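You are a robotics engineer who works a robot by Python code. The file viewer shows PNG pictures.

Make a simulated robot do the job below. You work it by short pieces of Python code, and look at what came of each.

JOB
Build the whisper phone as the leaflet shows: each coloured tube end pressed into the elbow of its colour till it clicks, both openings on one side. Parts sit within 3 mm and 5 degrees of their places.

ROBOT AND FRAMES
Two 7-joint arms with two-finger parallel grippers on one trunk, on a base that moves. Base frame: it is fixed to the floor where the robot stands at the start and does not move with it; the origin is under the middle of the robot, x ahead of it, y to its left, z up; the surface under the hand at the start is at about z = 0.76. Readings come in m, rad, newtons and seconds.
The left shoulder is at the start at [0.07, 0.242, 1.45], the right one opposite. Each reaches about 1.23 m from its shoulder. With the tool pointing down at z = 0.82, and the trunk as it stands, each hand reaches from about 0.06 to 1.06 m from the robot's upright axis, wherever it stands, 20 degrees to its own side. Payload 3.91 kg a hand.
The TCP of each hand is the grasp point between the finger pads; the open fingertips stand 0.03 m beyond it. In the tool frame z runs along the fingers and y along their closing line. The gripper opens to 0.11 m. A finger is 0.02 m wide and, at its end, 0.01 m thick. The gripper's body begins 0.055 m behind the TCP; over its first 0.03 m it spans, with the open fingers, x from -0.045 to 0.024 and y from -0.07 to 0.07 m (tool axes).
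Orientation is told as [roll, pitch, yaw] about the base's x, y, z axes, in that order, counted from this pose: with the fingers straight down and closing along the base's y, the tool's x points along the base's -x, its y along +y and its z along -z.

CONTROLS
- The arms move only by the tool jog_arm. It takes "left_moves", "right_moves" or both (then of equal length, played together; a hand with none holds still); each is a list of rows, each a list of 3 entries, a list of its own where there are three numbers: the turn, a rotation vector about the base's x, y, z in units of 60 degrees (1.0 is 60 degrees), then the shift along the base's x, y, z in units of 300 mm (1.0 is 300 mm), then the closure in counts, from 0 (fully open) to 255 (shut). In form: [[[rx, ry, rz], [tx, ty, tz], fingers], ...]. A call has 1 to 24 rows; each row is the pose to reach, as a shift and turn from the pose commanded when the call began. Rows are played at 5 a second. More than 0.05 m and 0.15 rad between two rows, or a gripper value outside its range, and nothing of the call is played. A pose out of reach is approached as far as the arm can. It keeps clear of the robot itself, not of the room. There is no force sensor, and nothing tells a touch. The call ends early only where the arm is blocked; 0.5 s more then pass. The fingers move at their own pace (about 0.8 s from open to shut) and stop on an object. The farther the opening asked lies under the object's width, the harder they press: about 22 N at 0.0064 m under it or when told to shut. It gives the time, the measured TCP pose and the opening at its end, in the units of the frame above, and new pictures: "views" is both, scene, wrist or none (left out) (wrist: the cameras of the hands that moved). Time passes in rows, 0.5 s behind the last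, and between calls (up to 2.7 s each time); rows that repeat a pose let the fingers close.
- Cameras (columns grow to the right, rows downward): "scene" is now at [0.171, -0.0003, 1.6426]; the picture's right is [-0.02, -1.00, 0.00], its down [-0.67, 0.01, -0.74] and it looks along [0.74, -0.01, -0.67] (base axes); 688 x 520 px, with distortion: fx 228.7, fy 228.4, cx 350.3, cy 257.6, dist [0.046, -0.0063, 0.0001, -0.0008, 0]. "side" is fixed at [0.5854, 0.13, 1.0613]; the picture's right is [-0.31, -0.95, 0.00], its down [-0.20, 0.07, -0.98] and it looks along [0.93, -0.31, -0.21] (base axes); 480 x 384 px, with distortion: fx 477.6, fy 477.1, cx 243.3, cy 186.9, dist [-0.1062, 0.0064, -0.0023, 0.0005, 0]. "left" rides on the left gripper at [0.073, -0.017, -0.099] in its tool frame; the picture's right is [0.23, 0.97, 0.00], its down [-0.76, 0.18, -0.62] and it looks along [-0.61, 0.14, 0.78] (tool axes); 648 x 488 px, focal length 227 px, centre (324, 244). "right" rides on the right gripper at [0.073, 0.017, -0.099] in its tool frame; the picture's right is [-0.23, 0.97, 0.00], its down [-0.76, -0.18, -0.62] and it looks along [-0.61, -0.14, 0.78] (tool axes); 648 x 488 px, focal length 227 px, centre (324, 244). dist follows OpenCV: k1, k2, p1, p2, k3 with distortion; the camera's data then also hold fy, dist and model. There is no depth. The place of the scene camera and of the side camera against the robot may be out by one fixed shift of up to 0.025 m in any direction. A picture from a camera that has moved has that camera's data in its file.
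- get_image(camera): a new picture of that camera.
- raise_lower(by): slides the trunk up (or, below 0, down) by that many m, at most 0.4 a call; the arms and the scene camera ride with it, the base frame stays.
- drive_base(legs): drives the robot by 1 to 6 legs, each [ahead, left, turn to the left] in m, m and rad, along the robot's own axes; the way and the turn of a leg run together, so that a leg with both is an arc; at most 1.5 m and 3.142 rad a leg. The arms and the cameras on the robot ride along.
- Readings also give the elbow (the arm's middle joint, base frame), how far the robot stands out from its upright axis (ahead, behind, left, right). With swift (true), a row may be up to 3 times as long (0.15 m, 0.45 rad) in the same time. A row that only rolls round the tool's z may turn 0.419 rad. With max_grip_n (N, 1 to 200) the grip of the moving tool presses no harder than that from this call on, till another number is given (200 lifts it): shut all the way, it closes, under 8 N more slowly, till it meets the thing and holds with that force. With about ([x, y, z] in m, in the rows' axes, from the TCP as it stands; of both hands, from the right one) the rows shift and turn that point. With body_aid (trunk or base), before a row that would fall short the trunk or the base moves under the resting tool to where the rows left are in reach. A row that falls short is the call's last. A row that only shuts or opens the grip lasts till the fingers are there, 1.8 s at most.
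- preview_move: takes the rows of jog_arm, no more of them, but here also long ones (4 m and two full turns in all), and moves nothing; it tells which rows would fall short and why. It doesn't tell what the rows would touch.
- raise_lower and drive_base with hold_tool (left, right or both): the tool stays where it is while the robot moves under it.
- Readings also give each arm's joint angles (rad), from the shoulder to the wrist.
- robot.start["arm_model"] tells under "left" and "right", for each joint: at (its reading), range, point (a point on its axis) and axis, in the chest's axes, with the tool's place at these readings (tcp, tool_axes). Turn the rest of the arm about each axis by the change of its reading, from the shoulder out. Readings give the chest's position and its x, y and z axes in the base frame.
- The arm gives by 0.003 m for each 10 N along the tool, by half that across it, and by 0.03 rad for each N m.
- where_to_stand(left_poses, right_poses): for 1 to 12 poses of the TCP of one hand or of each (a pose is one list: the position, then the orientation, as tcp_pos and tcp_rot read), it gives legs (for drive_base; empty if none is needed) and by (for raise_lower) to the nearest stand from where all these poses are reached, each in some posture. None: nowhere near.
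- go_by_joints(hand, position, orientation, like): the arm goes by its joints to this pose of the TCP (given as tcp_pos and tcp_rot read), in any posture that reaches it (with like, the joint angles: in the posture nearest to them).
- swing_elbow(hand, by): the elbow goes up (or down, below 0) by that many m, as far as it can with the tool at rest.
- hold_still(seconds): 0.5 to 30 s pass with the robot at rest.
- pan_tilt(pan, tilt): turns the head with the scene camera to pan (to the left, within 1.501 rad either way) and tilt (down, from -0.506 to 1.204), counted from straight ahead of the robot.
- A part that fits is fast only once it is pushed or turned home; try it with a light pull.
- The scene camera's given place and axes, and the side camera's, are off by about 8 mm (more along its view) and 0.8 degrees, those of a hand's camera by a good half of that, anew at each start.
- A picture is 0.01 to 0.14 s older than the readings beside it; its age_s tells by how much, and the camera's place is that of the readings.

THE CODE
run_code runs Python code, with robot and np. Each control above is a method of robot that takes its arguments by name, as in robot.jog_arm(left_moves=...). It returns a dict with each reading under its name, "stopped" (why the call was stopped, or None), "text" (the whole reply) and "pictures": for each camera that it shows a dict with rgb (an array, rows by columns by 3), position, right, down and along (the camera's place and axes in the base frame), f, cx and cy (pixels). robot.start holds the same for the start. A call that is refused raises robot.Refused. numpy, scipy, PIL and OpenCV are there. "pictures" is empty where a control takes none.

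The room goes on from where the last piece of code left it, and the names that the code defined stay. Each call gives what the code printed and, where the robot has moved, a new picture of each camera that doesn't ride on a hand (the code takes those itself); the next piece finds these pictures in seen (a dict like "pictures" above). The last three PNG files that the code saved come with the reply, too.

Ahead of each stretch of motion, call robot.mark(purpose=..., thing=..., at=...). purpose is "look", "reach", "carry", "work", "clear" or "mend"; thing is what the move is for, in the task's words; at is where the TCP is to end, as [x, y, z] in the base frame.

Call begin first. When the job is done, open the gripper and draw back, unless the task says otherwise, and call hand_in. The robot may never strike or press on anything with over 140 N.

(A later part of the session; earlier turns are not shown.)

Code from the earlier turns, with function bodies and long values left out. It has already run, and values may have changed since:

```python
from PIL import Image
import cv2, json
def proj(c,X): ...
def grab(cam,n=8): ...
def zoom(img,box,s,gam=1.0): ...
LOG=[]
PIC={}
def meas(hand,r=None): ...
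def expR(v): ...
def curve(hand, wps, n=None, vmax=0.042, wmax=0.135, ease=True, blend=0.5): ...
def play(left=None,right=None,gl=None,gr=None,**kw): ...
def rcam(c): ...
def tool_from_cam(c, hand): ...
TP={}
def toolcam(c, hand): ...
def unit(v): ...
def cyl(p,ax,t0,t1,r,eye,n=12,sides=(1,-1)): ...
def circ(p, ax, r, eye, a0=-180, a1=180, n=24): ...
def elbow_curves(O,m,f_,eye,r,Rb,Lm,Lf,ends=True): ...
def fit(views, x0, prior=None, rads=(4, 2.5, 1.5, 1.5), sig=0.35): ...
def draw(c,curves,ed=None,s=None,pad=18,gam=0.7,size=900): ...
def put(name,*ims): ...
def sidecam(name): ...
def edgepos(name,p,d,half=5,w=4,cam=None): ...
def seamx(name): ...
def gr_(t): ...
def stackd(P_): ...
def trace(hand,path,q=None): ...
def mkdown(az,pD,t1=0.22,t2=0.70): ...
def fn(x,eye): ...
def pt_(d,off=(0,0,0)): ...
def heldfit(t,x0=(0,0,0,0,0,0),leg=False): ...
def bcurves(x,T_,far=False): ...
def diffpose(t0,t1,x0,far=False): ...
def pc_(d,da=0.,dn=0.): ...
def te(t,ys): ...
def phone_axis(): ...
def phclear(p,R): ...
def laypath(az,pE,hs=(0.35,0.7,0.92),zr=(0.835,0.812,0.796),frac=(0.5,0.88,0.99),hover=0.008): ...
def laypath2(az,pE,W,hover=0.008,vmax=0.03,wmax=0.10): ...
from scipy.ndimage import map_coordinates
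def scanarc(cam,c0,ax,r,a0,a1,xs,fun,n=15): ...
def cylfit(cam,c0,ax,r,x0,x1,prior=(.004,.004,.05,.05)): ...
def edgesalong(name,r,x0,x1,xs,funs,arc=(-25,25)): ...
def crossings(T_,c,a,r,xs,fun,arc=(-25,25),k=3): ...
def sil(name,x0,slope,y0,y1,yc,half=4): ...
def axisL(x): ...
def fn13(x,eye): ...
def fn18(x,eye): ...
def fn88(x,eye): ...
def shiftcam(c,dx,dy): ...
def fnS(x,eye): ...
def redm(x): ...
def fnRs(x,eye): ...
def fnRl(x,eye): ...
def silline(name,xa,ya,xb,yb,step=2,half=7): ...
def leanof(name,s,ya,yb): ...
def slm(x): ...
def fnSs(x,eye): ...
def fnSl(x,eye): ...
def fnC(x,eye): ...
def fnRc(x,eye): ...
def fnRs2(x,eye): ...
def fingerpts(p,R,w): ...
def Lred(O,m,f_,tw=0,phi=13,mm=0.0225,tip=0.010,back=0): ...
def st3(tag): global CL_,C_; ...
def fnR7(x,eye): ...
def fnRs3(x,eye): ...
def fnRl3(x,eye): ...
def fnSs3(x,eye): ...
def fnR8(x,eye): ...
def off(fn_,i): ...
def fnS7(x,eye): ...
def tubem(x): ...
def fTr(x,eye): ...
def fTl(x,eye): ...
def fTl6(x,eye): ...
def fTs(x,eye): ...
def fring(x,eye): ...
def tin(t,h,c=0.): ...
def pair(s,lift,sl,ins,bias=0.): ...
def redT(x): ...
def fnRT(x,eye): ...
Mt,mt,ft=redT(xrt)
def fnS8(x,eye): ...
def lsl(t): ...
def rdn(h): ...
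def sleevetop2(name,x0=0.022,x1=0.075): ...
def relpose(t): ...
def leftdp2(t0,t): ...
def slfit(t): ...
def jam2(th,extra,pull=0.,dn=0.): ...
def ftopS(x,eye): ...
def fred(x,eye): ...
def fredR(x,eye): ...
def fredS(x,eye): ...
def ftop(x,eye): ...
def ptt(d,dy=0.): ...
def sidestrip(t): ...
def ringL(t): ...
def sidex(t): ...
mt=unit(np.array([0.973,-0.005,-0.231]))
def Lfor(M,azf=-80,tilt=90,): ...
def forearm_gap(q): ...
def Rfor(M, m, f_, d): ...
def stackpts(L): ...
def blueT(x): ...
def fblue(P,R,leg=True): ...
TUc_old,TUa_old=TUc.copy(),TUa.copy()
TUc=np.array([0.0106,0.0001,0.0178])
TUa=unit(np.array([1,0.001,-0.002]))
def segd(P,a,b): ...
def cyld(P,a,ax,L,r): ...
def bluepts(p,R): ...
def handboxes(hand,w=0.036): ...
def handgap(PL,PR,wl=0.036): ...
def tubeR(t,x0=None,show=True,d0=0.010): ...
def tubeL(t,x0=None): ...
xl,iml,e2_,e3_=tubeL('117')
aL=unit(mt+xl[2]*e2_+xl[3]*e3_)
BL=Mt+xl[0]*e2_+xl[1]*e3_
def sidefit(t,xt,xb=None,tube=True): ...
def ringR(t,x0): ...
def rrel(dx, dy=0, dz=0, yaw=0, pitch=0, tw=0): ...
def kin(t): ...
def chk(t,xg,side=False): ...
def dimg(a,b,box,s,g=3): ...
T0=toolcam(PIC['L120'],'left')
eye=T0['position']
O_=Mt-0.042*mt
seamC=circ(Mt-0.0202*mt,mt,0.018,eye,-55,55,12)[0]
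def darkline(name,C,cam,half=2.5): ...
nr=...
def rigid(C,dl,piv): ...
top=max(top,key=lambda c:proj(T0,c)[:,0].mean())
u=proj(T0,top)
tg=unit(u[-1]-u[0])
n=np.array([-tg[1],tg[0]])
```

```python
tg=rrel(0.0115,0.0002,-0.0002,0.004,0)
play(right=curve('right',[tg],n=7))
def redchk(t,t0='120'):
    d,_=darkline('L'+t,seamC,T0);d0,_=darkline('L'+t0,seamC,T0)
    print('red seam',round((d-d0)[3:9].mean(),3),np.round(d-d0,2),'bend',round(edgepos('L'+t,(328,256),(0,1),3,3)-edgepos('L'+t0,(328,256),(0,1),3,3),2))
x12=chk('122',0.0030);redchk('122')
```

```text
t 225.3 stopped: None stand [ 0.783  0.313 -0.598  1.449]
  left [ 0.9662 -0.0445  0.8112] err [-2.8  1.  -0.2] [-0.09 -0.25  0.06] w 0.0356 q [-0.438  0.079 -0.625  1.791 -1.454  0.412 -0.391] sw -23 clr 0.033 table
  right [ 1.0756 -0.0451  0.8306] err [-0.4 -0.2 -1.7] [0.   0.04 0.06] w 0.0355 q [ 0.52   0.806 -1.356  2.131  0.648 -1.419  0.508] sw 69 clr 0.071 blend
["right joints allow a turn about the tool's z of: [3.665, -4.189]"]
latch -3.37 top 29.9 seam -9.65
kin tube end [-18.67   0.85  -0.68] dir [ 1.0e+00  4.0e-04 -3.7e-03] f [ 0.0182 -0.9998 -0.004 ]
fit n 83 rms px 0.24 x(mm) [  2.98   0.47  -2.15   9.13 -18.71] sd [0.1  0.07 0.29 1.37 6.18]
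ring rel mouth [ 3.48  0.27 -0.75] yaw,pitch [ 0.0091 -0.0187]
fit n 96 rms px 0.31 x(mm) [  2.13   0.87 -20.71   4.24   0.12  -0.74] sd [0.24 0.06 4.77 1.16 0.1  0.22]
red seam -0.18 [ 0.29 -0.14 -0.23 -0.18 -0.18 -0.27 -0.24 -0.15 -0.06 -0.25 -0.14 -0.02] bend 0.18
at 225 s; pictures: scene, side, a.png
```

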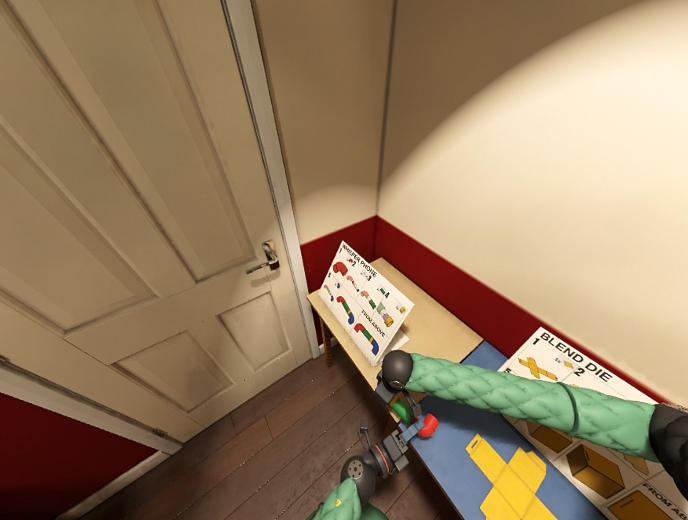

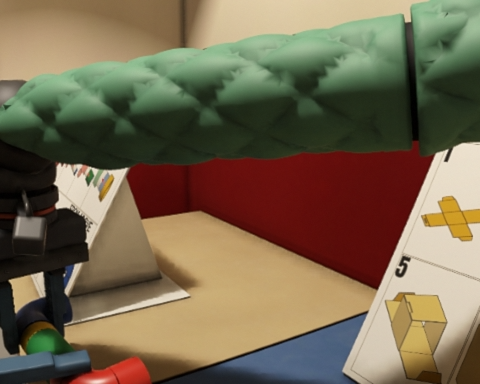

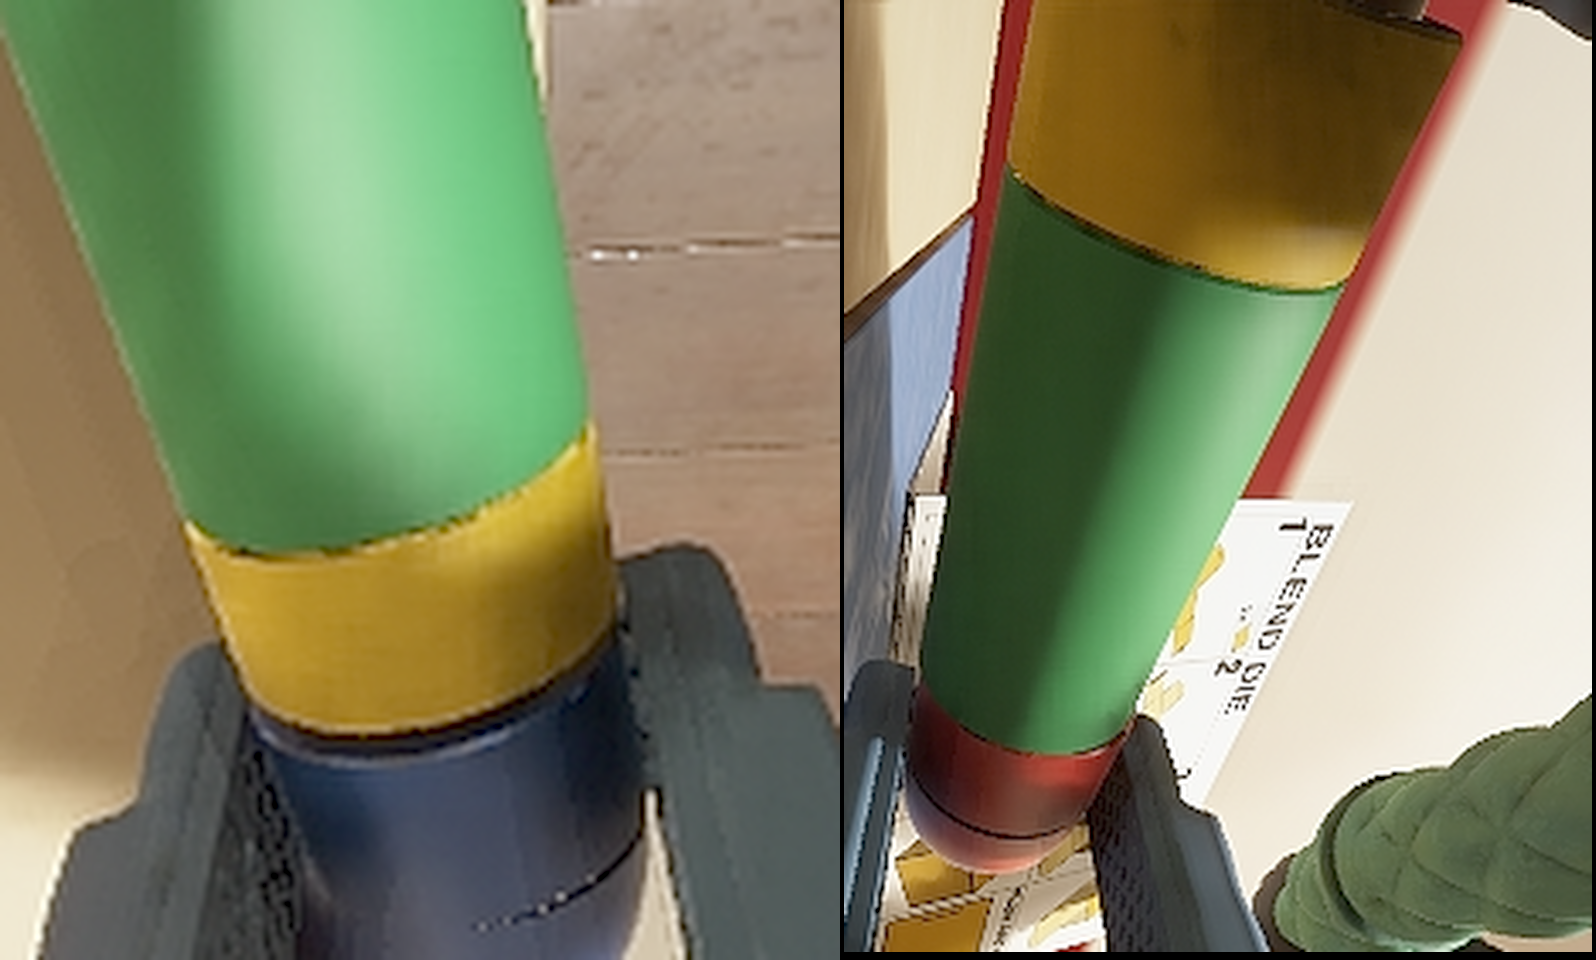

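```python
put('a.png',zoom(PIC['R121']['rgb'],(0,0,648,488),1.5,0.7),zoom(PIC['R122']['rgb'],(0,0,648,488),1.5,0.7))
put('b.png',*dimg('L121','L122',(285,180,385,270),6))
put('c.png',*dimg('D121','D122',(0,270,160,384),4))
```

```text
at 225 s; pictures: a.png, b.png, c.png
```

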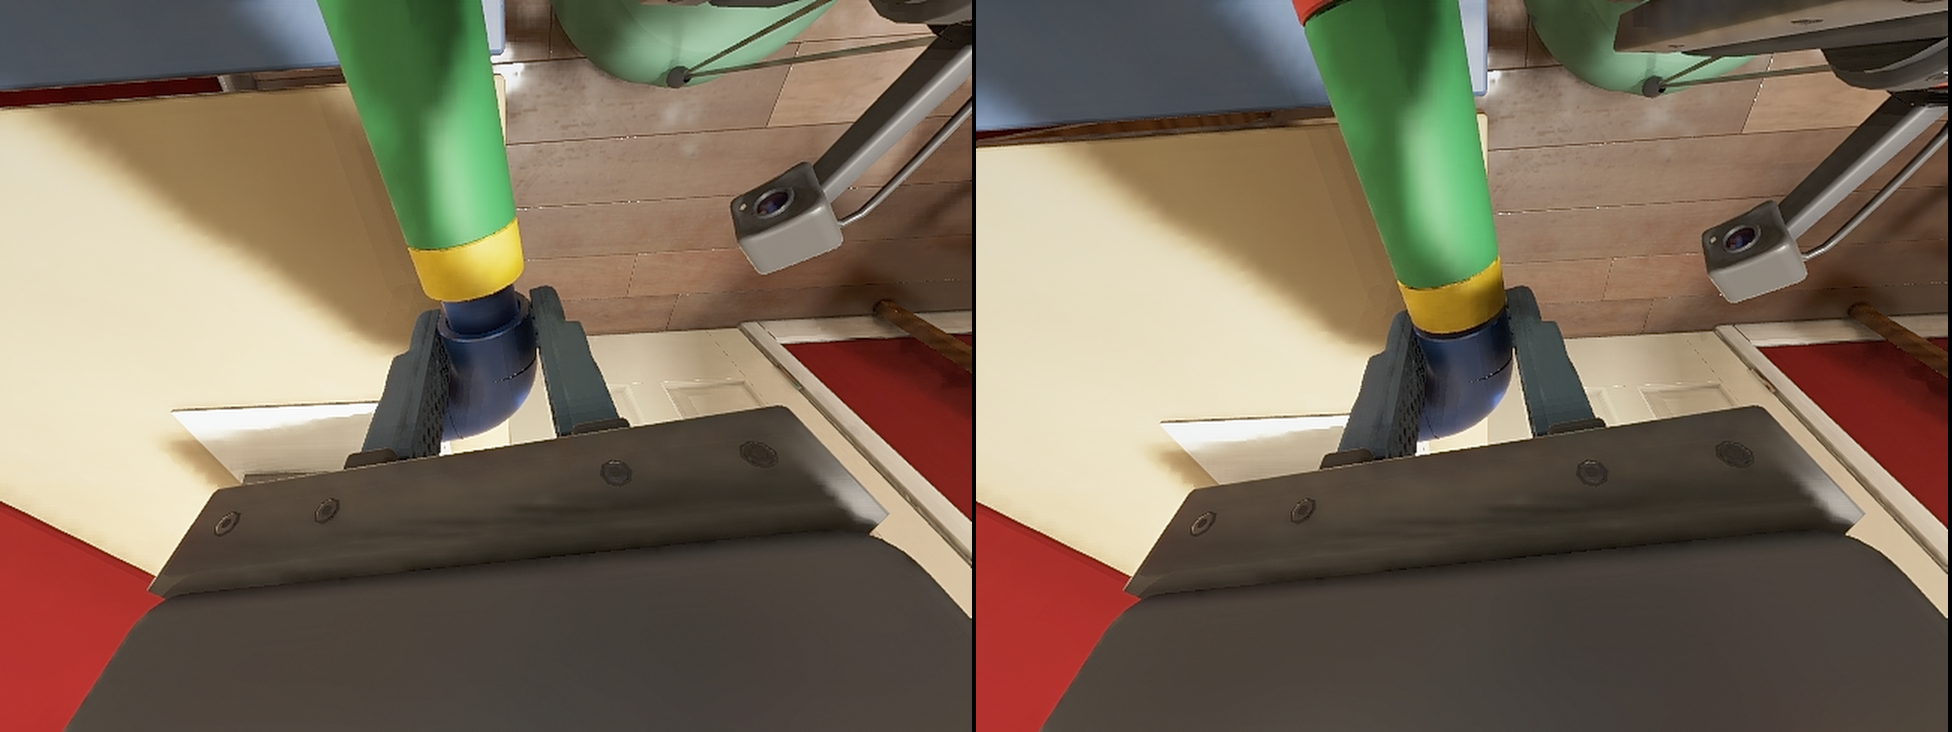

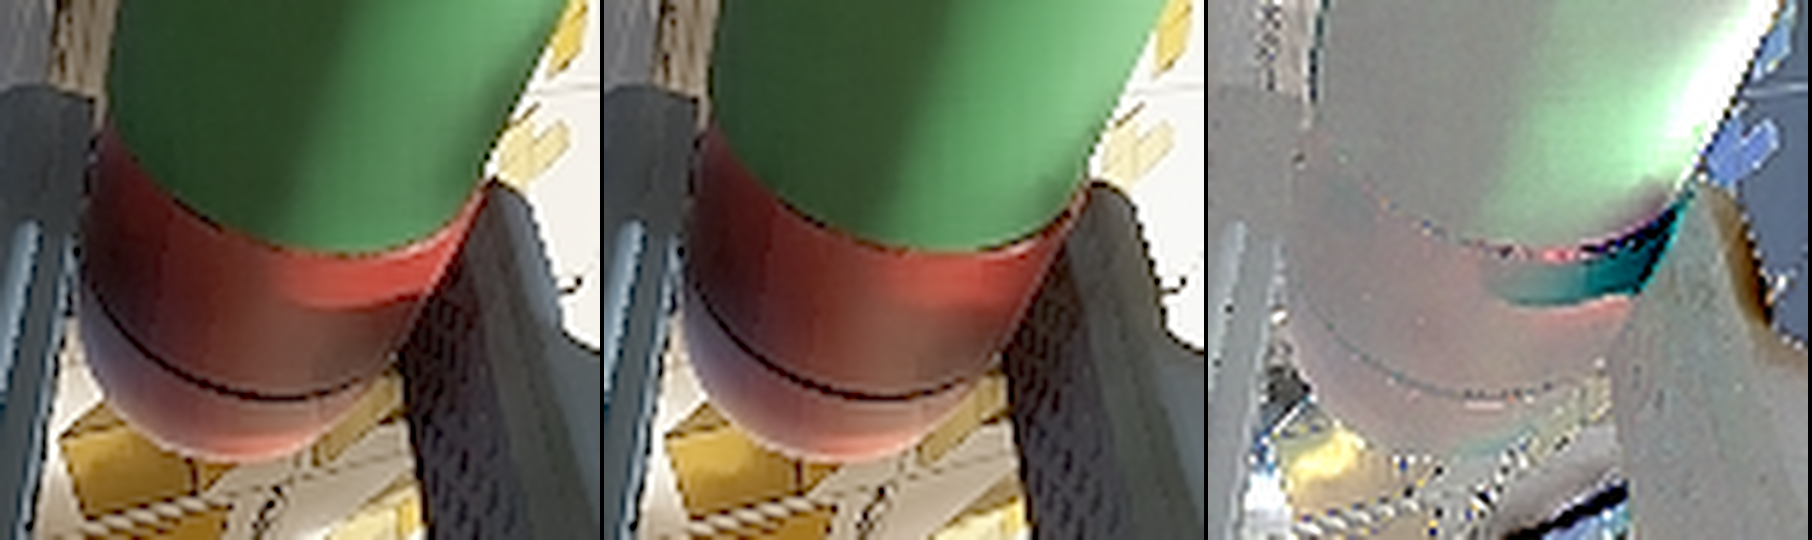

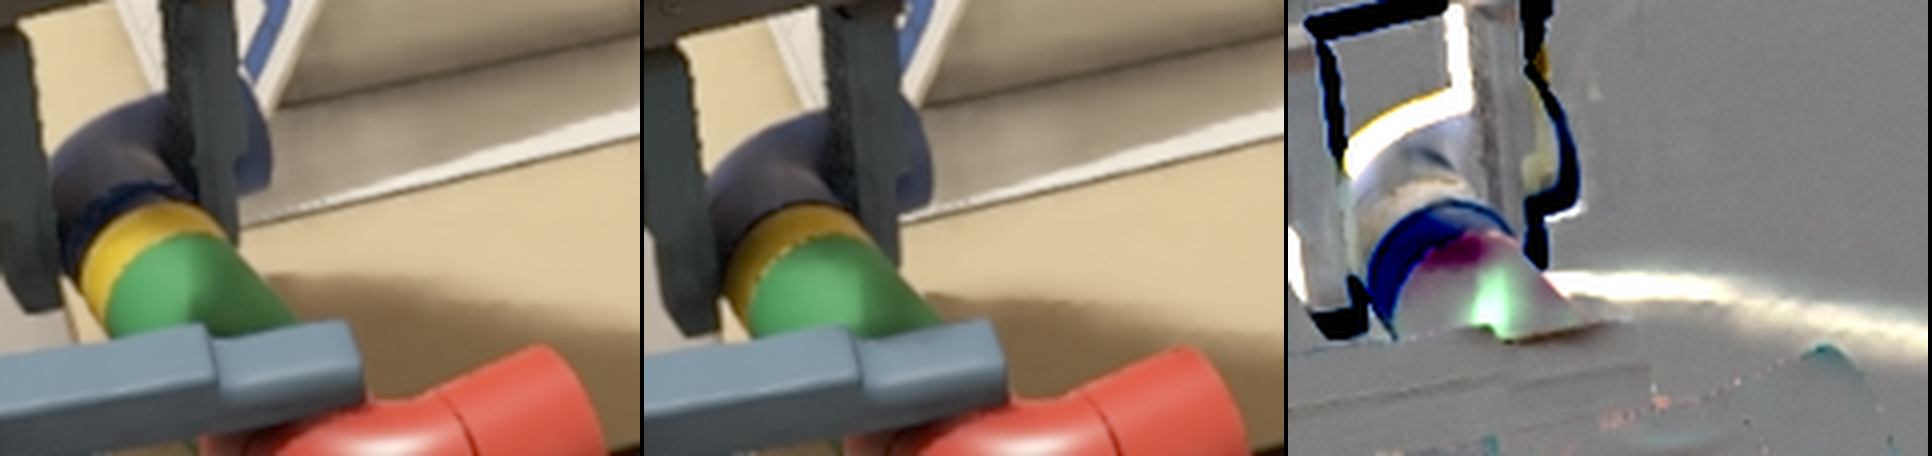

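```python
def lkpts(n0,n1,polys,nmax=200,win=15,lev=3,q=0.01):
    a=cv2.cvtColor(PIC[n0]['rgb'],cv2.COLOR_RGB2GRAY);b=cv2.cvtColor(PIC[n1]['rgb'],cv2.COLOR_RGB2GRAY);mk=np.zeros_like(a)
    for p in polys: cv2.fillPoly(mk,[np.int32(p)],255)
    pts=cv2.goodFeaturesToTrack(a,nmax,q,4,mask=mk);qq,s,e=cv2.calcOpticalFlowPyrLK(a,b,pts,None,winSize=(win,win),maxLevel=lev)
    pb,s2,e2=cv2.calcOpticalFlowPyrLK(b,a,qq,None,winSize=(win,win),maxLevel=lev);ok=(s[:,0]>0)&(s2[:,0]>0)&(np.linalg.norm(pb-pts,axis=2)[:,0]<0.15)
    return pts[ok,0],qq[ok,0]
def blueside(t,pose):
    pR,RR=pose;D=shiftcam(sidecam('D'+t),0.00673,0.00439)
    def fn(x,eye):
        sh=RR@np.array([0,x[0],x[1]]);Mb=pR+RR@TUc+sh;ab=RR@TUa;fb=RR@np.array([0,-1.,0]);O=Mb-0.042*ab
        S=elbow_curves(O,ab,fb,eye,0.018,0.022,0.042,0.048)
        return [S[0][6:15],S[-1][2:-1]]
    x,ED=fit([(D,fn,None)],[0,0.0015],prior=[.005,.005],rads=(2.5,1.5,1.2,1.0))
    return x,draw(D,fn(x,D['position']),ED[0],s=6,pad=8,gam=0.45)
p1,R1=TP['R120'];ims=[]
for t,dx in(('118',-3.15),('119',-1.0),('120',0),('121',6.0),('122',18.35)):
    print(t,end=' ');x_,im=blueside(t,(p1+R1@np.array([dx*1e-3,0,0]),R1));ims.append(im)
    print('   reading',np.round(R1.T@(TP['R'+t][0]+TP['R'+t][1]@TUc-p1-R1@TUc)*1e3,2))
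put('a.png',*ims)
for t in('118','119','120','121','122'):
    pc,Rc_=tool_from_cam(rcam(PIC['R'+t]),'right');print(t,np.round(pc*1e3,1),np.round(tool_from_cam(rcam(PIC['L'+t]),'left')[0]*1e3,1))
```

```text
118 fit n 20 rms px 0.13 x(mm) [-0.09  3.34] sd [0.14 0.16]
   reading [-2.31  0.74 -0.23]
119 fit n 20 rms px 0.17 x(mm) [-1.52  2.25] sd [0.14 0.17]
   reading [ 0.05 -1.87 -0.63]
120 fit n 20 rms px 0.13 x(mm) [0.3  2.94] sd [0.13 0.17]
   reading [-0. -0.  0.]
121 fit n 20 rms px 0.18 x(mm) [-0.07  3.26] sd [0.14 0.17]
   reading [ 5.74 -0.85  0.81]
122 fit n 20 rms px 0.2 x(mm) [-0.01  3.29] sd [0.14 0.17]
   reading [17.88 -0.67  1.37]
118 [1095.   -38.8  834.3] [967.2 -45.6 810.5]
119 [1093.3  -42.2  833.4] [966.5 -46.1 810.2]
120 [1092.3  -40.1  833.4] [967.7 -45.3 810.4]
121 [1088.   -43.5  831.2] [967.3 -45.6 809.3]
122 [1075.4  -43.9  831.4] [967.3 -45.6 809.3]
at 225 s; pictures: none, as the robot has not moved
```

```python
PIC['L122b']=grab('left',30);PIC['R122b']=grab('right',20)
def nz(n,box,s,ref):
    im=PIC[n]['f32'];r=im[ref[1]:ref[3],ref[0]:ref[2]].mean();return zoom(np.clip(im*170/r,0,255),box,s,1)
box=(400,0,470,24)
Image.fromarray(np.vstack([nz(n,box,16,(436,0,448,4)) for n in('L120','L121','L122b')])).save('a.png')
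for n in('L120','L121','L122b'):
    im=PIC[n]['f32'];print(n);print(np.round(100*(im[0:5,436:456,2]-im[0:5,436:456,0])/im[0:5,436:456].mean(2)).astype(int))
put('b.png',zoom(PIC['R122b']['f32'],(270,190,370,250),14,0.45))
```

```text
L120
[[-17 -17 -15 -12  -9  -7  -5  -4  -4  -5  -7  -8  -6   0  22  44  56  61
   57  42]
 [-17 -16 -14 -10  -8  -6  -4  -4  -4  -6  -8 -10 -11  -9  -5  -1   9  15
   34  14]
 [-17 -15 -11  -9  -6  -5  -4  -4  -5  -7  -9 -12 -15 -16 -17 -14 -11  -8
   -8 -10]
 [-17 -14 -11  -8  -5  -4  -3  -4  -6  -8 -11 -14 -17 -19 -20 -21 -20 -20
  -19 -22]
 [-21 -15 -11  -7  -5  -4  -3  -4  -7  -9 -13 -16 -18 -19 -20 -21 -22 -24
  -23 -70]]
L121
[[ -36  -50  -31  -27  -25  -24  -23  -22  -24  -27  -55  -63  -53  -51
   -48  -54  -49  -47  -51  -36]
 [ -37  -50  -21  -23  -22  -22  -22  -22  -35  -36 -100  -70  -62  -55
   -47  -43  -40  -46  -44  -35]
 [ -43  -64  -22  -23  -23  -17  -18  -21  -23  -23  -38  -41  -53  -55
   -56  -53  -54  -56  -38  -87]
 [-103  -78  -28  -23  -23  -18  -20  -22  -29  -31  -42  -41  -49  -51
   -54  -53  -63  -64  -35 -193]
 [ -94  -79  -57  -29  -23  -22  -27  -28  -34  -33  -43  -49  -53  -54
   -53  -55  -66  -52  -79 -184]]
L122b
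[[-170 -147 -150 -160 -150 -147 -150 -142 -117 -118 -106  -94  -87  -86
   -99  -71 -155 -163 -163 -161]
 [-138 -148 -145 -151 -139 -139 -139 -128 -116 -106  -93  -87  -87  -84
   -78  -86 -159 -161 -161 -161]
 [-117 -106 -115 -142 -167 -153 -138 -128 -113 -105  -90  -90  -88  -89
   -61 -152 -163 -168 -165 -165]
 [-103 -173 -213 -186 -102 -196 -156 -118 -110  -97  -90  -91  -85  -79
   -49 -143 -153 -165 -165 -162]
 [-138 -118 -124  -90  -49  -60  -71 -100  -68  -73  -76  -87  -72  -49
  -110 -115 -114 -142 -157 -160]]
at 225 s; pictures: a.png, b.png
```

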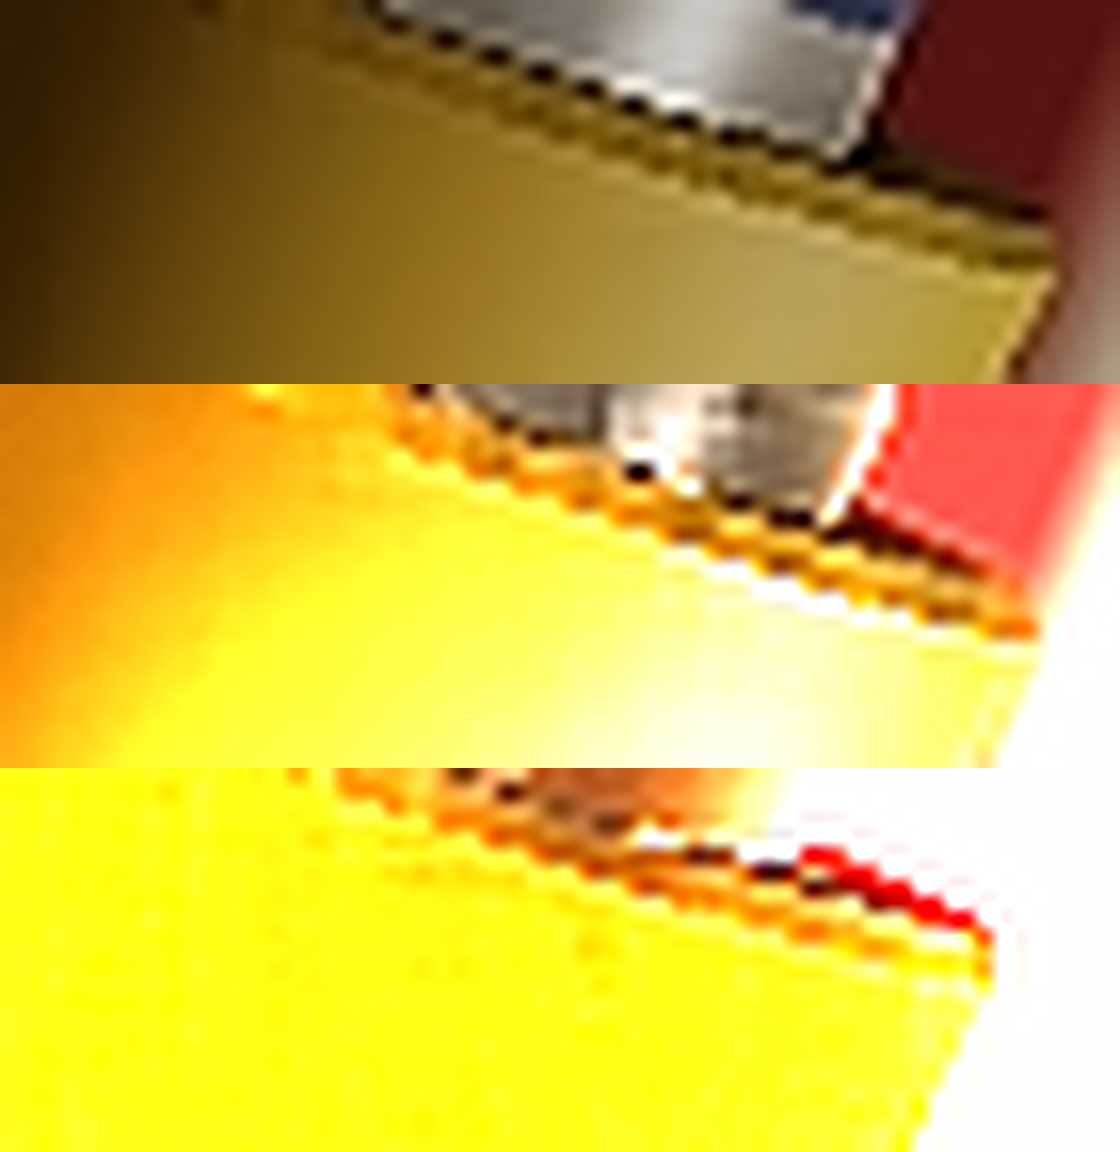

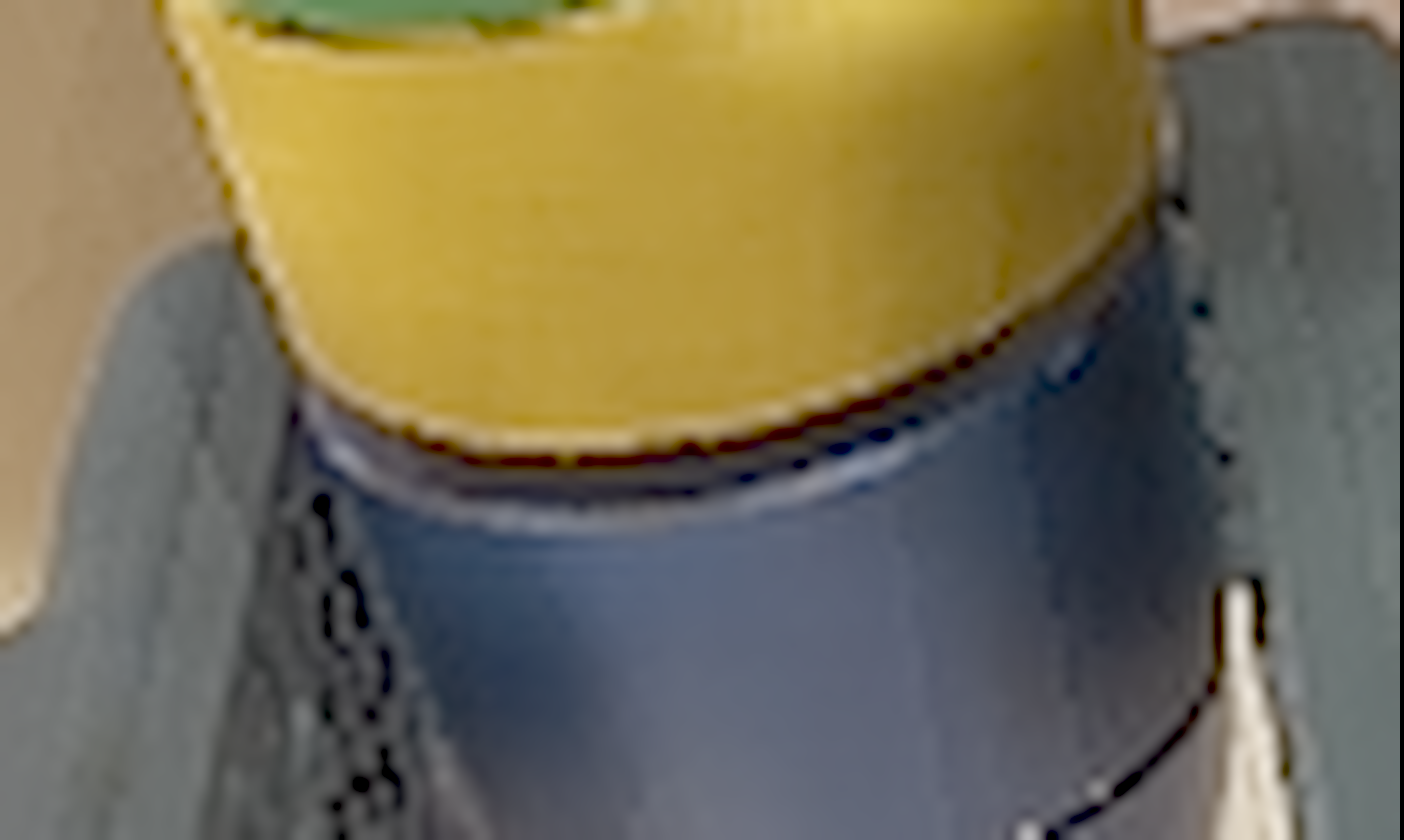

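```python
tags=[k[1:] for k in PIC if k.startswith('R') and k in TP]
print(tags)
for t in tags:
    if 'L'+t not in TP: continue
    pL_,RL_=TP['L'+t];pR_,RR_=TP['R'+t];M=pL_+RL_@Mt;m=RL_@mt
    if m[2]<0.8: continue
    c=pR_+RR_@TUc_old;blue=abs((RR_[:,0])@m)>0.95
    s=''
    if blue: s='d %.1f lat %.1f tilt %.1f top %.2f seam %.2f'%(((c-M)@m-0.08)*1e3,np.linalg.norm(np.cross(c-M,m))*1e3,np.degrees(np.arccos(-(RR_@TUa_old)@m)),sleevetop2('R'+t),seamx('R'+t))
    print(t,'M',np.round(M*1e3,1),'R',np.round(pR_*1e3,1),s)
```

```text
['2', '3', '4', '5', '6', '7', '8', '9', '11', '12', '13', '14', '15', '16', '17', '18', '19', '20', '21', '22', '23', '24', '25', '26', '27', '28', '29', '30', '31', '32', '33', '34', '35', '36', '37', '38', '39', '40', '41', '42', '43', '44', '45', '46', '47', '48a', '48b', '48c', '48d', '48e', '48f', '49', '50', '51', '52', '53', '54', '55', '56', '57', '58', '59', '60', '61', '62', '63', '64', '65', '66', '67', '68', '69', '70', '71', '72', '73', '74', '75', '76', '77', '78', '79', '80', '81', '82a', '82b', '82c', '83', '84', '85', '86', '87', '88', '89', '90', '91', '92', '93', '94', '95', '96', '97', '98', '99', '100', '101', '102', '103', '104', '105', '106', '107', '108', '109', '110', '111', '112', '113', '114', '115', '116', '117', '118', '119', '120', '121', '122']
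101 M [1116.2  -44.7  883.8] R [1096.1  -58.5 1013.8] d 38.8 lat 11.2 tilt 1.0 top 68.20 seam -9.30
102 M [1114.1  -55.7  883. ] R [1096.   -60.2  991.6] d 17.4 lat 1.0 tilt 1.4 top 47.50 seam -9.30
103 M [1113.8  -55.3  883.5] R [1095.2  -59.6  977.3] d 2.6 lat 0.8 tilt 1.4 top 32.00 seam -9.35
104 M [1114.4  -56.4  883.4] R [1096.2  -62.   976.6] d 2.1 lat 0.2 tilt 1.1 top 31.95 seam -9.35
105 M [1115.6  -54.8  884.1] R [1109.5  -56.5  978.9] d 1.7 lat 9.9 tilt 5.9 top 30.85 seam -9.45
106 M [1115.2  -55.1  884.6] R [1109.3  -56.7  986.9] d 9.1 lat 10.3 tilt 6.2 top 38.70 seam -9.45
107 M [1113.   -55.2  884.4] R [1070.7 -256.   798. ] 
108 M [1113.   -55.4  884.4] R [1110.4  -53.1 1033.6] 
109 M [1113.2  -55.3  884.2] R [1111.9  -57.1  998.1] 
110 M [1113.7  -56.2  881.3] R [1112.   -56.5  994.9] 
111 M [1114.2  -55.9  883.4] R [1111.   -56.9  996.8] 
112 M [1114.   -55.9  883.1] R [1110.2  -63.5  997.4] 
113 M [1114.1  -55.7  883. ] R [1110.9  -57.   996. ] 
114 M [1113.2  -55.1  885.7] R [1110.2  -56.6  998.9]
at 225 s; pictures: none, as the robot has not moved
```

```python
for i,r in enumerate(LOG):
    pl,Rl=meas('left',r);pr,Rr=meas('right',r)
    print(i,r['clock'],np.round(pl*1e3).astype(int),r['left_width'],np.round(pr*1e3).astype(int),r['right_width'],np.round(Rr[:,0],1),r['stopped'] or '')
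```

```text
[1066 -153  816] 0.0582 [-0.9 -0.4 -0.1] 
19 52.7 [1113  -45  861] 0.0353 [1065 -153  817] 0.0353 [-0.9 -0.4 -0.1] 
20 55.4 [1113  -46  861] 0.0353 [1112  -59 1049] 0.0353 [-0.9 -0.4 -0.1] 
21 56.7 [1113  -45  861] 0.0353 [1111  -58 1032] 0.0353 [-0.9 -0.4 -0.1] 
22 59.0 [1113  -45  859] 0.0353 [1112  -58  940] 0.0353 [-0.9 -0.4 -0.1] 
23 63.7 [1112  -44  860] 0.0353 [1374 -429  833] 0.0581 [-0.4  0.9 -0.1] 
24 66.3 [1113  -45  860] 0.0353 [1377 -435  791] 0.0342 [-0.4  0.9 -0.1] 
25 70.7 [1112  -45  860] 0.0353 [1110  -56 1023] 0.0342 [-1.  -0.2 -0.1] 
26 72.1 [1113  -45  860] 0.0353 [1115  -55 1010] 0.0342 [-1.  -0.2 -0.1] 
27 73.6 [1113  -45  860] 0.0353 [1114  -57  979] 0.0342 [-1.  -0.2 -0.1] 
28 77.5 [1113  -44  860] 0.0353 [1086 -293  845] 0.0563 [-0.3  1.   0. ] 
29 78.8 [1113  -44  860] 0.0353 [1089 -291  796] 0.0563 [-0.3  1.   0. ] 
30 79.8 [1113  -44  860] 0.0353 [1088 -292  794] 0.0352 [-0.3  1.   0. ] 
31 83.9 [1113  -44  860] 0.0353 [1095  -58 1004] 0.0349 [ 0. -0. -1.] 
32 85.2 [1113  -44  860] 0.0353 [1097  -61  988] 0.0349 [ 0. -0. -1.] 
33 87.0 [1112  -43  857] 0.0353 [1097  -60  972] 0.0349 [ 0.  0. -1.] 
34 88.0 [1112  -45  861] 0.0353 [1098  -61  979] 0.0349 [ 0.  0. -1.] 
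35 89.9 [1113  -43  856] 0.0353 [1097  -60  970] 0.0352 [ 0.  0. -1.] 
36 91.1 [1113  -44  861] 0.0353 [1099  -62  978] 0.0349 [ 0. -0. -1.] 
37 92.2 [1112  -43  860] 0.0353 [1096  -62  978] 0.045 [ 0. -0. -1.] 
38 93.3 [1112  -46  860] 0.0353 [1099  -60  983] 0.0351 [ 0. -0. -1.] 
39 94.4 [1113  -43  858] 0.0353 [1098  -59  974] 0.0351 [ 0. -0. -1.] 
40 95.2 [1112  -44  856] 0.0353 [1098  -60  973] 0.0353 [ 0.  0. -1.] 
41 96.5 [1113  -44  861] 0.0353 [1098  -62  982] 0.035 [ 0. -0. -1.] 
42 98.1 [1113  -44  860] 0.0353 [1098  -61  982] 0.0354 [ 0. -0. -1.] 
43 99.6 [1111  -43  856] 0.0353 [1097  -61  974] 0.0356 [ 0.  0. -1.] 
44 100.5 [1113  -44  860] 0.0353 [1099  -61  978] 0.0356 [ 0.  0. -1.] 
45 101.6 [1112  -43  861] 0.0353 [1098  -60  979] 0.0356 [ 0.  0. -1.] 
46 102.2 [1112  -44  861] 0.0353 [1098  -61  982] 0.0356 [ 0.  0. -1.] 
47 102.7 [1112  -43  860] 0.0353 [1096  -60  979] 0.0356 [ 0.  0. -1.] 
48 103.2 [1113  -44  859] 0.0353 [1097  -60  980] 0.0356 [ 0.  0. -1.] 
49 103.6 [1113  -43  859] 0.0353 [1097  -60  979] 0.0356 [ 0.  0. -1.] 
50 104.1 [1114  -43  859] 0.0353 [1098  -60  977] 0.0356 [ 0.  0. -1.] 
51 104.6 [1113  -43  859] 0.0353 [1098  -60  977] 0.0356 [ 0.  0. -1.] 
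52 105.1 [1112  -44  858] 0.0353 [1098  -59  977] 0.0356 [ 0.  0. -1.] 
53 107.0 [1113  -44  860] 0.0353 [1096  -61  979] 0.0356 [ 0.  0. -1.] 
54 107.0 [1113  -44  860] 0.0353 [1096  -61  979] 0.0356 [ 0.  0. -1.] 
55 108.0 [1113  -45  860] 0.0353 [1097  -60  994] 0.0356 [ 0.  0. -1.] 
56 109.9 [1113  -42  856] 0.0353 [1099  -59  974] 0.0356 [ 0.  0. -1.] 
57 110.5 [1112  -44  859] 0.0353 [1098  -60  976] 0.0356 [ 0.  0. -1.] 
58 111.2 [1112  -45  860] 0.0353 [1097  -62  978] 0.0356 [ 0.  0. -1.] 
59 111.8 [1112  -45  860] 0.0353 [1097  -62  979] 0.0356 [ 0.  0. -1.] 
60 112.1 [1112  -45  860] 0.0353 [1097  -62  979] 0.0356 [ 0.  0. -1.] 
61 112.5 [1112  -45  860] 0.0353 [1097  -60  981] 0.0356 [ 0.  0. -1.] 
62 116.2 [1112  -45  860] 0.0353 [1096  -61 1046] 0.0 [ 0. -0. -1.] 
63 117.7 [1112  -43  856] 0.0353 [1097  -61 1027] 0.0 [ 0. -0. -1.] 
64 118.6 [1112  -41  854] 0.0358 [1097  -61 1023] 0.0 [ 0. -0. -1.] 
65 120.3 [1112  -45  861] 0.0351 [1097  -59 1039] 0.1098 [ 0. -0. -1.] 
66 121.5 [1112  -45  861] 0.0351 [1096  -63  975] 0.1098 [ 0.  0. -1.] 
67 125.3 [1112  -45  861] 0.0351 [1098  -63  975] 0.0356 [ 0.  0. -1.] 
68 125.8 [1112  -45  861] 0.0351 [1097  -61  978] 0.0356 [ 0.  0. -1.] 
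69 126.5 [1112  -45  861] 0.0351 [1097  -61  987] 0.0356 [ 0.  0. -1.] 
70 127.6 [1112  -45  861] 0.0351 [1105  -61  980] 0.0351 [-0.1  0.  -1. ] 
71 128.2 [1113  -45  860] 0.0351 [1107  -61  982] 0.0351 [-0.1  0.  -1. ] 
72 128.8 [1114  -44  860] 0.0351 [1111  -59  982] 0.0351 [-0.1 -0.  -1. ] 
73 129.9 [1114  -43  860] 0.0351 [1114  -57  989] 0.0351 [-0.1 -0.  -1. ] 
74 131.9 [1113  -45  860] 0.0351 [1127  -82 1003] 0.0351 [ 0.  0. -1.] 
75 133.9 [1113  -42  855] 0.0351 [1126  -81  990] 0.0351 [-0.  0. -1.] 
76 135.6 [1112  -45  860] 0.0351 [1098  -64 1001] 0.0351 [ 0.  0. -1.] 
77 136.8 [1112  -45  860] 0.0351 [1098  -61  984] 0.0351 [ 0.  0. -1.] 
78 138.2 [1113  -43  858] 0.0351 [1097  -61  971] 0.0348 [ 0.  0. -1.] 
79 139.3 [1113  -44  861] 0.0351 [1097  -59  977] 0.0349 [ 0.  0. -1.] 
80 140.5 [1113  -45  861] 0.0351 [1097  -59 1020] 0.0349 [ 0.  0. -1.] 
81 141.8 [1112  -44  861] 0.0351 [1098  -60  985] 0.0349 [ 0.  0. -1.] 
82 143.3 [1113  -42  858] 0.0351 [1097  -60  971] 0.0349 [ 0.  0. -1.] 
83 144.3 [1112  -46  861] 0.0351 [1097  -61  977] 0.0349 [ 0.  0. -1.] 
84 145.5 [1114  -44  862] 0.0351 [1110  -59  982] 0.0349 [-0.1 -0.  -1. ] 
85 145.9 [1115  -44  861] 0.0351 [1111  -58  983] 0.0349 [-0.1 -0.  -1. ] 
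86 146.4 [1114  -45  863] 0.0351 [1111  -59  984] 0.0349 [-0.1 -0.  -1. ] 
87 147.1 [1114  -46  861] 0.0351 [1112  -59  989] 0.0349 [-0.1 -0.  -1. ] 
88 151.9 [1113  -43  861] 0.0351 [1072 -255  796] 0.0349 [-0.7  0.7  0. ] 
89 155.4 [1113  -44  861] 0.0351 [1110  -60 1030] 0.0499 [-0.9  0.3 -0.1] 
90 156.8 [1113  -43  861] 0.0351 [1114  -58  997] 0.0254 [-0.9  0.3 -0.1] 
91 157.9 [1113  -44  857] 0.0351 [1112  -57  992] 0.0253 [-0.9  0.3 -0.1] 
92 159.1 [1112  -45  863] 0.0351 [1112  -57  999] 0.0253 [-0.9  0.3 -0.1] 
93 160.1 [1113  -44  860] 0.0351 [1112  -56  995] 0.0526 [-0.9  0.3 -0.1] 
94 163.6 [1113  -44  860] 0.0351 [1071 -253  797] 0.0526 [-0.7  0.7  0. ] 
95 164.3 [1113  -44  860] 0.0351 [1071 -254  796] 0.0354 [-0.7  0.7  0. ] 
96 166.5 [1113  -44  860] 0.0351 [1074 -256  797] 0.0356 [-0.7  0.7  0. ] 
97 170.2 [1113  -44  860] 0.0351 [1096  -59 1003] 0.0351 [ 0.  0. -1.] 
98 170.8 [1113  -44  860] 0.0351 [1097  -60 1000] 0.0351 [-0.  0. -1.] 
99 171.9 [1113  -44  860] 0.0351 [1100  -63  985] 0.0351 [-0.  0. -1.] 
100 173.6 [1112  -43  857] 0.0351 [1097  -60  973] 0.0351 [-0.  0. -1.] 
101 176.8 [1089   74  844] 0.0622 [1098  -62  972] 0.0351 [-0.  0. -1.] 
102 178.8 [1104   16  753] 0.0542 [1098  -62  972] 0.0351 [-0.  0. -1.] 
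103 180.1 [1109  -17  773] 0.0481 [1098  -62  972] 0.0351 [-0.  0. -1.] 
104 181.8 [1110  -14  772] 0.0358 [1098  -62  972] 0.0351 [-0.  0. -1.] 
105 184.1 [1110  -15  772] 0.0358 [1097 -100  945] 0.0351 [-0.   0.4 -0.9] 
106 188.7 [1112  -28  868] 0.0355 [1095  -58 1014] 0.0351 [-0.  0. -1.] 
107 190.5 [1111  -38  867] 0.0355 [1096  -60  992] 0.0351 [-0.  0. -1.] 
108 191.7 [1111  -37  868] 0.0355 [1095  -59  977] 0.0351 [-0.  0. -1.] 
109 192.4 [1110  -39  868] 0.0355 [1096  -62  977] 0.0351 [-0.  0. -1.] 
110 193.6 [1111  -37  868] 0.0355 [1110  -57  979] 0.035 [-0.1 -0.  -1. ] 
111 194.6 [1110  -38  868] 0.0355 [1110  -57  987] 0.035 [-0.1 -0.  -1. ] 
112 199.1 [1108  -38  869] 0.0355 [1070 -256  798] 0.035 [-0.7  0.7  0. ] 
113 202.3 [1108  -38  869] 0.0355 [1112  -53 1034] 0.0498 [-0.9  0.3 -0.1] 
114 204.3 [1109  -38  869] 0.0355 [1112  -57  998] 0.0257 [-0.9  0.3 -0.1] 
115 205.2 [1110  -38  865] 0.0355 [1112  -56  995] 0.0257 [-0.9  0.3 -0.1] 
116 206.5 [1110  -38  868] 0.0355 [1111  -57  997] 0.0337 [-0.9  0.3 -0.1] 
117 207.2 [1110  -38  868] 0.0355 [1111  -64  998] 0.0337 [-0.9  0.3 -0.1] 
118 208.8 [1110  -38  868] 0.0355 [1111  -57  996] 0.0256 [-0.9  0.3 -0.1] 
119 209.7 [1109  -38  870] 0.0355 [1111  -57  999] 0.0256 [-0.9  0.3 -0.1] 
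120 214.8 [968 -44 826] 0.0355 [1070 -254  837] 0.0495 [-0.7  0.7  0. ] 
121 216.9 [968 -44 826] 0.0355 [1073 -257  795] 0.0351 [-0.7  0.7  0. ] 
122 219.8 [967 -47 811] 0.0355 [1104  -39  833] 0.0351 [-1.  -0.2 -0. ] 
123 220.7 [967 -46 811] 0.0355 [1095  -40  833] 0.0351 [-1.  -0.2 -0. ] 
124 221.3 [966 -47 811] 0.0354 [1093  -43  834] 0.0352 [-1.  -0.2 -0. ] 
125 222.2 [967 -45 812] 0.0356 [1094  -41  833] 0.0357 [-1.  -0.2 -0. ] 
126 223.5 [966 -44 811] 0.0356 [1087  -41  833] 0.0355 [-1.  -0.2 -0. ] 
127 225.3 [966 -44 811] 0.0356 [1076  -45  831] 0.0355 [-1.  -0.2 -0. ]
at 225 s; pictures: none, as the robot has not moved
```

```python
import io,contextlib
print([k for k in PIC if k.startswith('L')])
def logidx(t):
    p=TP['R'+t][0];d=[np.linalg.norm(meas('right',r)[0]-p) for r in LOG];return int(np.argmin(d))
ref=None
for t in tags:
    if t.rstrip('abcdef').isdigit() and 31<=int(t.rstrip('abcdef'))<=96:
        pR_,RR_=TP['R'+t];s=''
        if RR_[2,0]<-0.9: s='top %.2f seam %.2f'%(sleevetop2('R'+t),seamx('R'+t))
        lt=[k for k in PIC if k.startswith('L'+t) and k in TP]
        print(t,'log~',logidx(t),np.round(pR_*1e3,1),s,lt)
```

```text
['L1', 'L2', 'L8', 'L9', 'L10', 'L11', 'L13', 'L14', 'L15', 'L16', 'L17', 'L18', 'L19', 'L20', 'L21', 'L22', 'L23', 'L25', 'L26', 'L27', 'L28', 'L31', 'L32', 'L33', 'L34', 'L35', 'L36', 'L37', 'L38', 'L39', 'L40', 'L41', 'L42', 'L43', 'L44', 'L45', 'L46', 'L47', 'L48a', 'L48b', 'L48c', 'L48d', 'L48e', 'L48f', 'L49', 'L50', 'L51', 'L52', 'L53', 'L54', 'L55', 'L56', 'L57', 'L58', 'L59', 'L60', 'L61', 'L62', 'L63', 'L64', 'L65', 'L66', 'L67', 'L68', 'L69', 'L70', 'L71', 'L72', 'L73', 'L74', 'L75', 'L76', 'L77', 'L78', 'L79', 'L80', 'L81', 'L82a', 'L82b', 'L82c', 'L83', 'L84', 'L85', 'L86', 'L87', 'L88', 'L91', 'L92', 'L93',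 'L94', 'L95', 'L96x', 'L96', 'L97', 'L98', 'L99', 'L100', 'L101', 'L102', 'L103', 'L104', 'L105', 'L106', 'L107', 'L108', 'L109', 'L110', 'L111', 'L112', 'L113', 'L114', 'L115', 'L116', 'L117', 'L118', 'L119', 'L120', 'L121', 'L122', 'L122b']
31 log~ 31 [1095.3  -58.3 1003.8] top 56.55 seam -10.35 ['L31']
32 log~ 32 [1097.1  -60.6  988.9] top 40.65 seam -10.35 ['L32']
33 log~ 100 [1097.7  -60.5  972.3] top 27.95 seam -10.55 ['L33']
34 log~ 34 [1097.7  -61.1  980.3] top 31.50 seam -10.55 ['L34']
35 log~ 34 [1097.7  -61.1  980.3] top 31.50 seam -10.55 ['L35']
36 log~ 82 [1097.3  -60.4  970.3] top 27.00 seam -10.95 ['L36']
37 log~ 44 [1098.6  -61.7  978.7] top 27.85 seam -13.10 ['L37']
38 log~ 53 [1096.7  -61.1  979.2] top 31.05 seam -9.40 ['L38']
39 log~ 38 [1098.3  -59.9  982.5] top 33.60 seam -8.95 ['L39']
40 log~ 39 [1097.9  -58.9  975.3] top 29.55 seam -9.00 ['L40']
41 log~ 40 [1097.9  -59.5  973.1] top 29.05 seam -9.40 ['L41']
42 log~ 41 [1098.1  -61.6  981.9] top 33.05 seam -10.45 ['L42']
43 log~ 42 [1097.9  -61.3  982.1] top 32.65 seam -7.45 ['L43']
44 log~ 43 [1097.6  -60.8  974.4] top 30.20 seam -8.20 ['L44']
45 log~ 44 [1098.4  -61.5  978.4] top 30.30 seam -8.20 ['L45']
46 log~ 45 [1097.8  -60.   979.8] top 30.70 seam -8.20 ['L46']
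47 log~ 46 [1097.9  -60.5  981.4] top 33.25 seam -8.20 ['L47']
48a log~ 47 [1096.5  -59.8  979.4] top 32.05 seam -8.15 ['L48a']
48b log~ 49 [1096.9  -60.   979.3] top 31.90 seam -8.15 ['L48b']
48c log~ 45 [1097.5  -59.8  979.1] top 31.65 seam -8.15 ['L48c']
48d log~ 50 [1098.3  -59.8  977.4] top 30.30 seam -8.15 ['L48d']
48e log~ 51 [1098.2  -59.9  976.9] top 30.25 seam -8.15 ['L48e']
48f log~ 57 [1097.7  -60.5  976.2] top 30.30 seam -8.20 ['L48f']
49 log~ 57 [1097.7  -60.5  976.2] top 30.30 seam -8.20 ['L49']
50 log~ 48 [1096.5  -60.4  979.9] top 32.05 seam -8.15 ['L50']
51 log~ 55 [1097.2  -60.5  994. ] top 46.00 seam -8.15 ['L51']
52 log~ 56 [1098.7  -59.3  974. ] top 29.75 seam -8.50 ['L52']
53 log~ 52 [1097.7  -60.   976.9] top 29.85 seam -8.50 ['L53']
54 log~ 68 [1097.1  -60.5  978.4] top 30.45 seam -8.40 ['L54']
55 log~ 34 [1097.4  -60.8  978.9] top 30.50 seam -8.50 ['L55']
56 log~ 34 [1097.4  -60.8  978.9] top 30.50 seam -8.50 ['L56']
57 log~ 34 [1097.3  -60.8  978.9] top 30.60 seam -8.50 ['L57']
58 log~ 61 [1096.8  -59.8  980.8] top 32.65 seam -8.50 ['L58']
59 log~ 62 [1096.7  -61.4 1045.5] top 31.85 seam -4.05 ['L59']
60 log~ 63 [1096.5  -60.2 1026.3] top 69.90 seam -4.05 ['L60']
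61 log~ 64 [1096.8  -61.2 1023.3] top 69.50 seam -4.05 ['L61']
62 log~ 65 [1097.4  -59.  1039.1] top 29.80 seam -4.50 ['L62']
63 log~ 66 [1096.2  -62.8  975.6] top 29.35 seam -8.50 ['L63']
64 log~ 67 [1097.3  -62.8  974.8] top 28.40 seam -9.45 ['L64']
65 log~ 109 [1096.7  -61.5  977.3] top 30.70 seam -9.40 ['L65']
66 log~ 69 [1096.7  -60.8  987.1] top 40.25 seam -9.45 ['L66']
67 log~ 70 [1105.3  -60.7  981.6] top 32.70 seam -9.60 ['L67']
68 log~ 71 [1107.6  -60.8  981.6] top 32.30 seam -9.65 ['L68']
69 log~ 72 [1111.5  -58.7  982. ] top 31.95 seam -9.65 ['L69']
70 log~ 73 [1113.4  -57.2  989.2] top 39.55 seam -9.65 ['L70']
71 log~ 74 [1127.3  -82.1 1002.7] top 67.50 seam -9.65 ['L71']
72 log~ 75 [1127.   -80.8  989.5] top 69.25 seam -9.65 ['L72']
73 log~ 76 [1098.   -62.6 1000.7] top 54.90 seam -9.65 ['L73']
74 log~ 77 [1098.7  -61.4  984. ] top 37.10 seam -9.65 ['L74']
75 log~ 33 [1097.4  -60.7  971.1] top 28.15 seam -9.70 ['L75']
76 log~ 79 [1097.2  -59.1  976.8] top 29.55 seam -9.70 ['L76']
77 log~ 80 [1097.6  -60.3 1019.8] top 73.75 seam -9.70 ['L77']
78 log~ 81 [1097.2  -60.   985.2] top 38.55 seam -9.70 ['L78']
79 log~ 82 [1097.3  -60.   970.8] top 27.55 seam -9.70 ['L79']
80 log~ 83 [1097.5  -60.8  977.1] top 29.40 seam -9.70 ['L80']
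81 log~ 84 [1110.9  -58.6  982.1] top 31.90 seam -9.70 ['L81']
82a log~ 85 [1111.2  -57.7  982.9] top 31.90 seam -9.70 ['L82a']
82b log~ 86 [1111.8  -59.2  983.8] top 32.00 seam -9.70 ['L82b']
82c log~ 87 [1112.1  -58.8  988.4] top 38.40 seam -9.70 ['L82c']
83 log~ 88 [1071.8 -255.2  796.3]  ['L83']
84 log~ 89 [1109.8  -60.6 1030.7]  ['L84']
85 log~ 114 [1112.7  -57.8  997.4]  ['L85']
86 log~ 91 [1112.2  -56.7  992.5]  ['L86']
87 log~ 92 [1111.5  -56.4  999.6]  ['L87']
88 log~ 94 [1070.5 -253.   796.6]  ['L88']
89 log~ 95 [1071.3 -254.1  796.2]  []
90 log~ 96 [1073.9 -256.3  796.6]  []
91 log~ 97 [1096.5  -59.  1002.4] top 56.05 seam -9.25 ['L91']
92 log~ 98 [1096.6  -60.6  999.1] top 53.75 seam -9.20 ['L92']
93 log~ 99 [1100.6  -62.1  984.4] top 37.60 seam -9.25 ['L93']
94 log~ 99 [1100.6  -62.1  984.4] top 37.60 seam -9.25 ['L94']
95 log~ 100 [1097.3  -60.6  972.4] top 28.65 seam -9.25 ['L95']
96 log~ 101 [1098.4  -61.4  973.1] top 73.85 seam -9.25 ['L96']
at 225 s; pictures: none, as the robot has not moved
```

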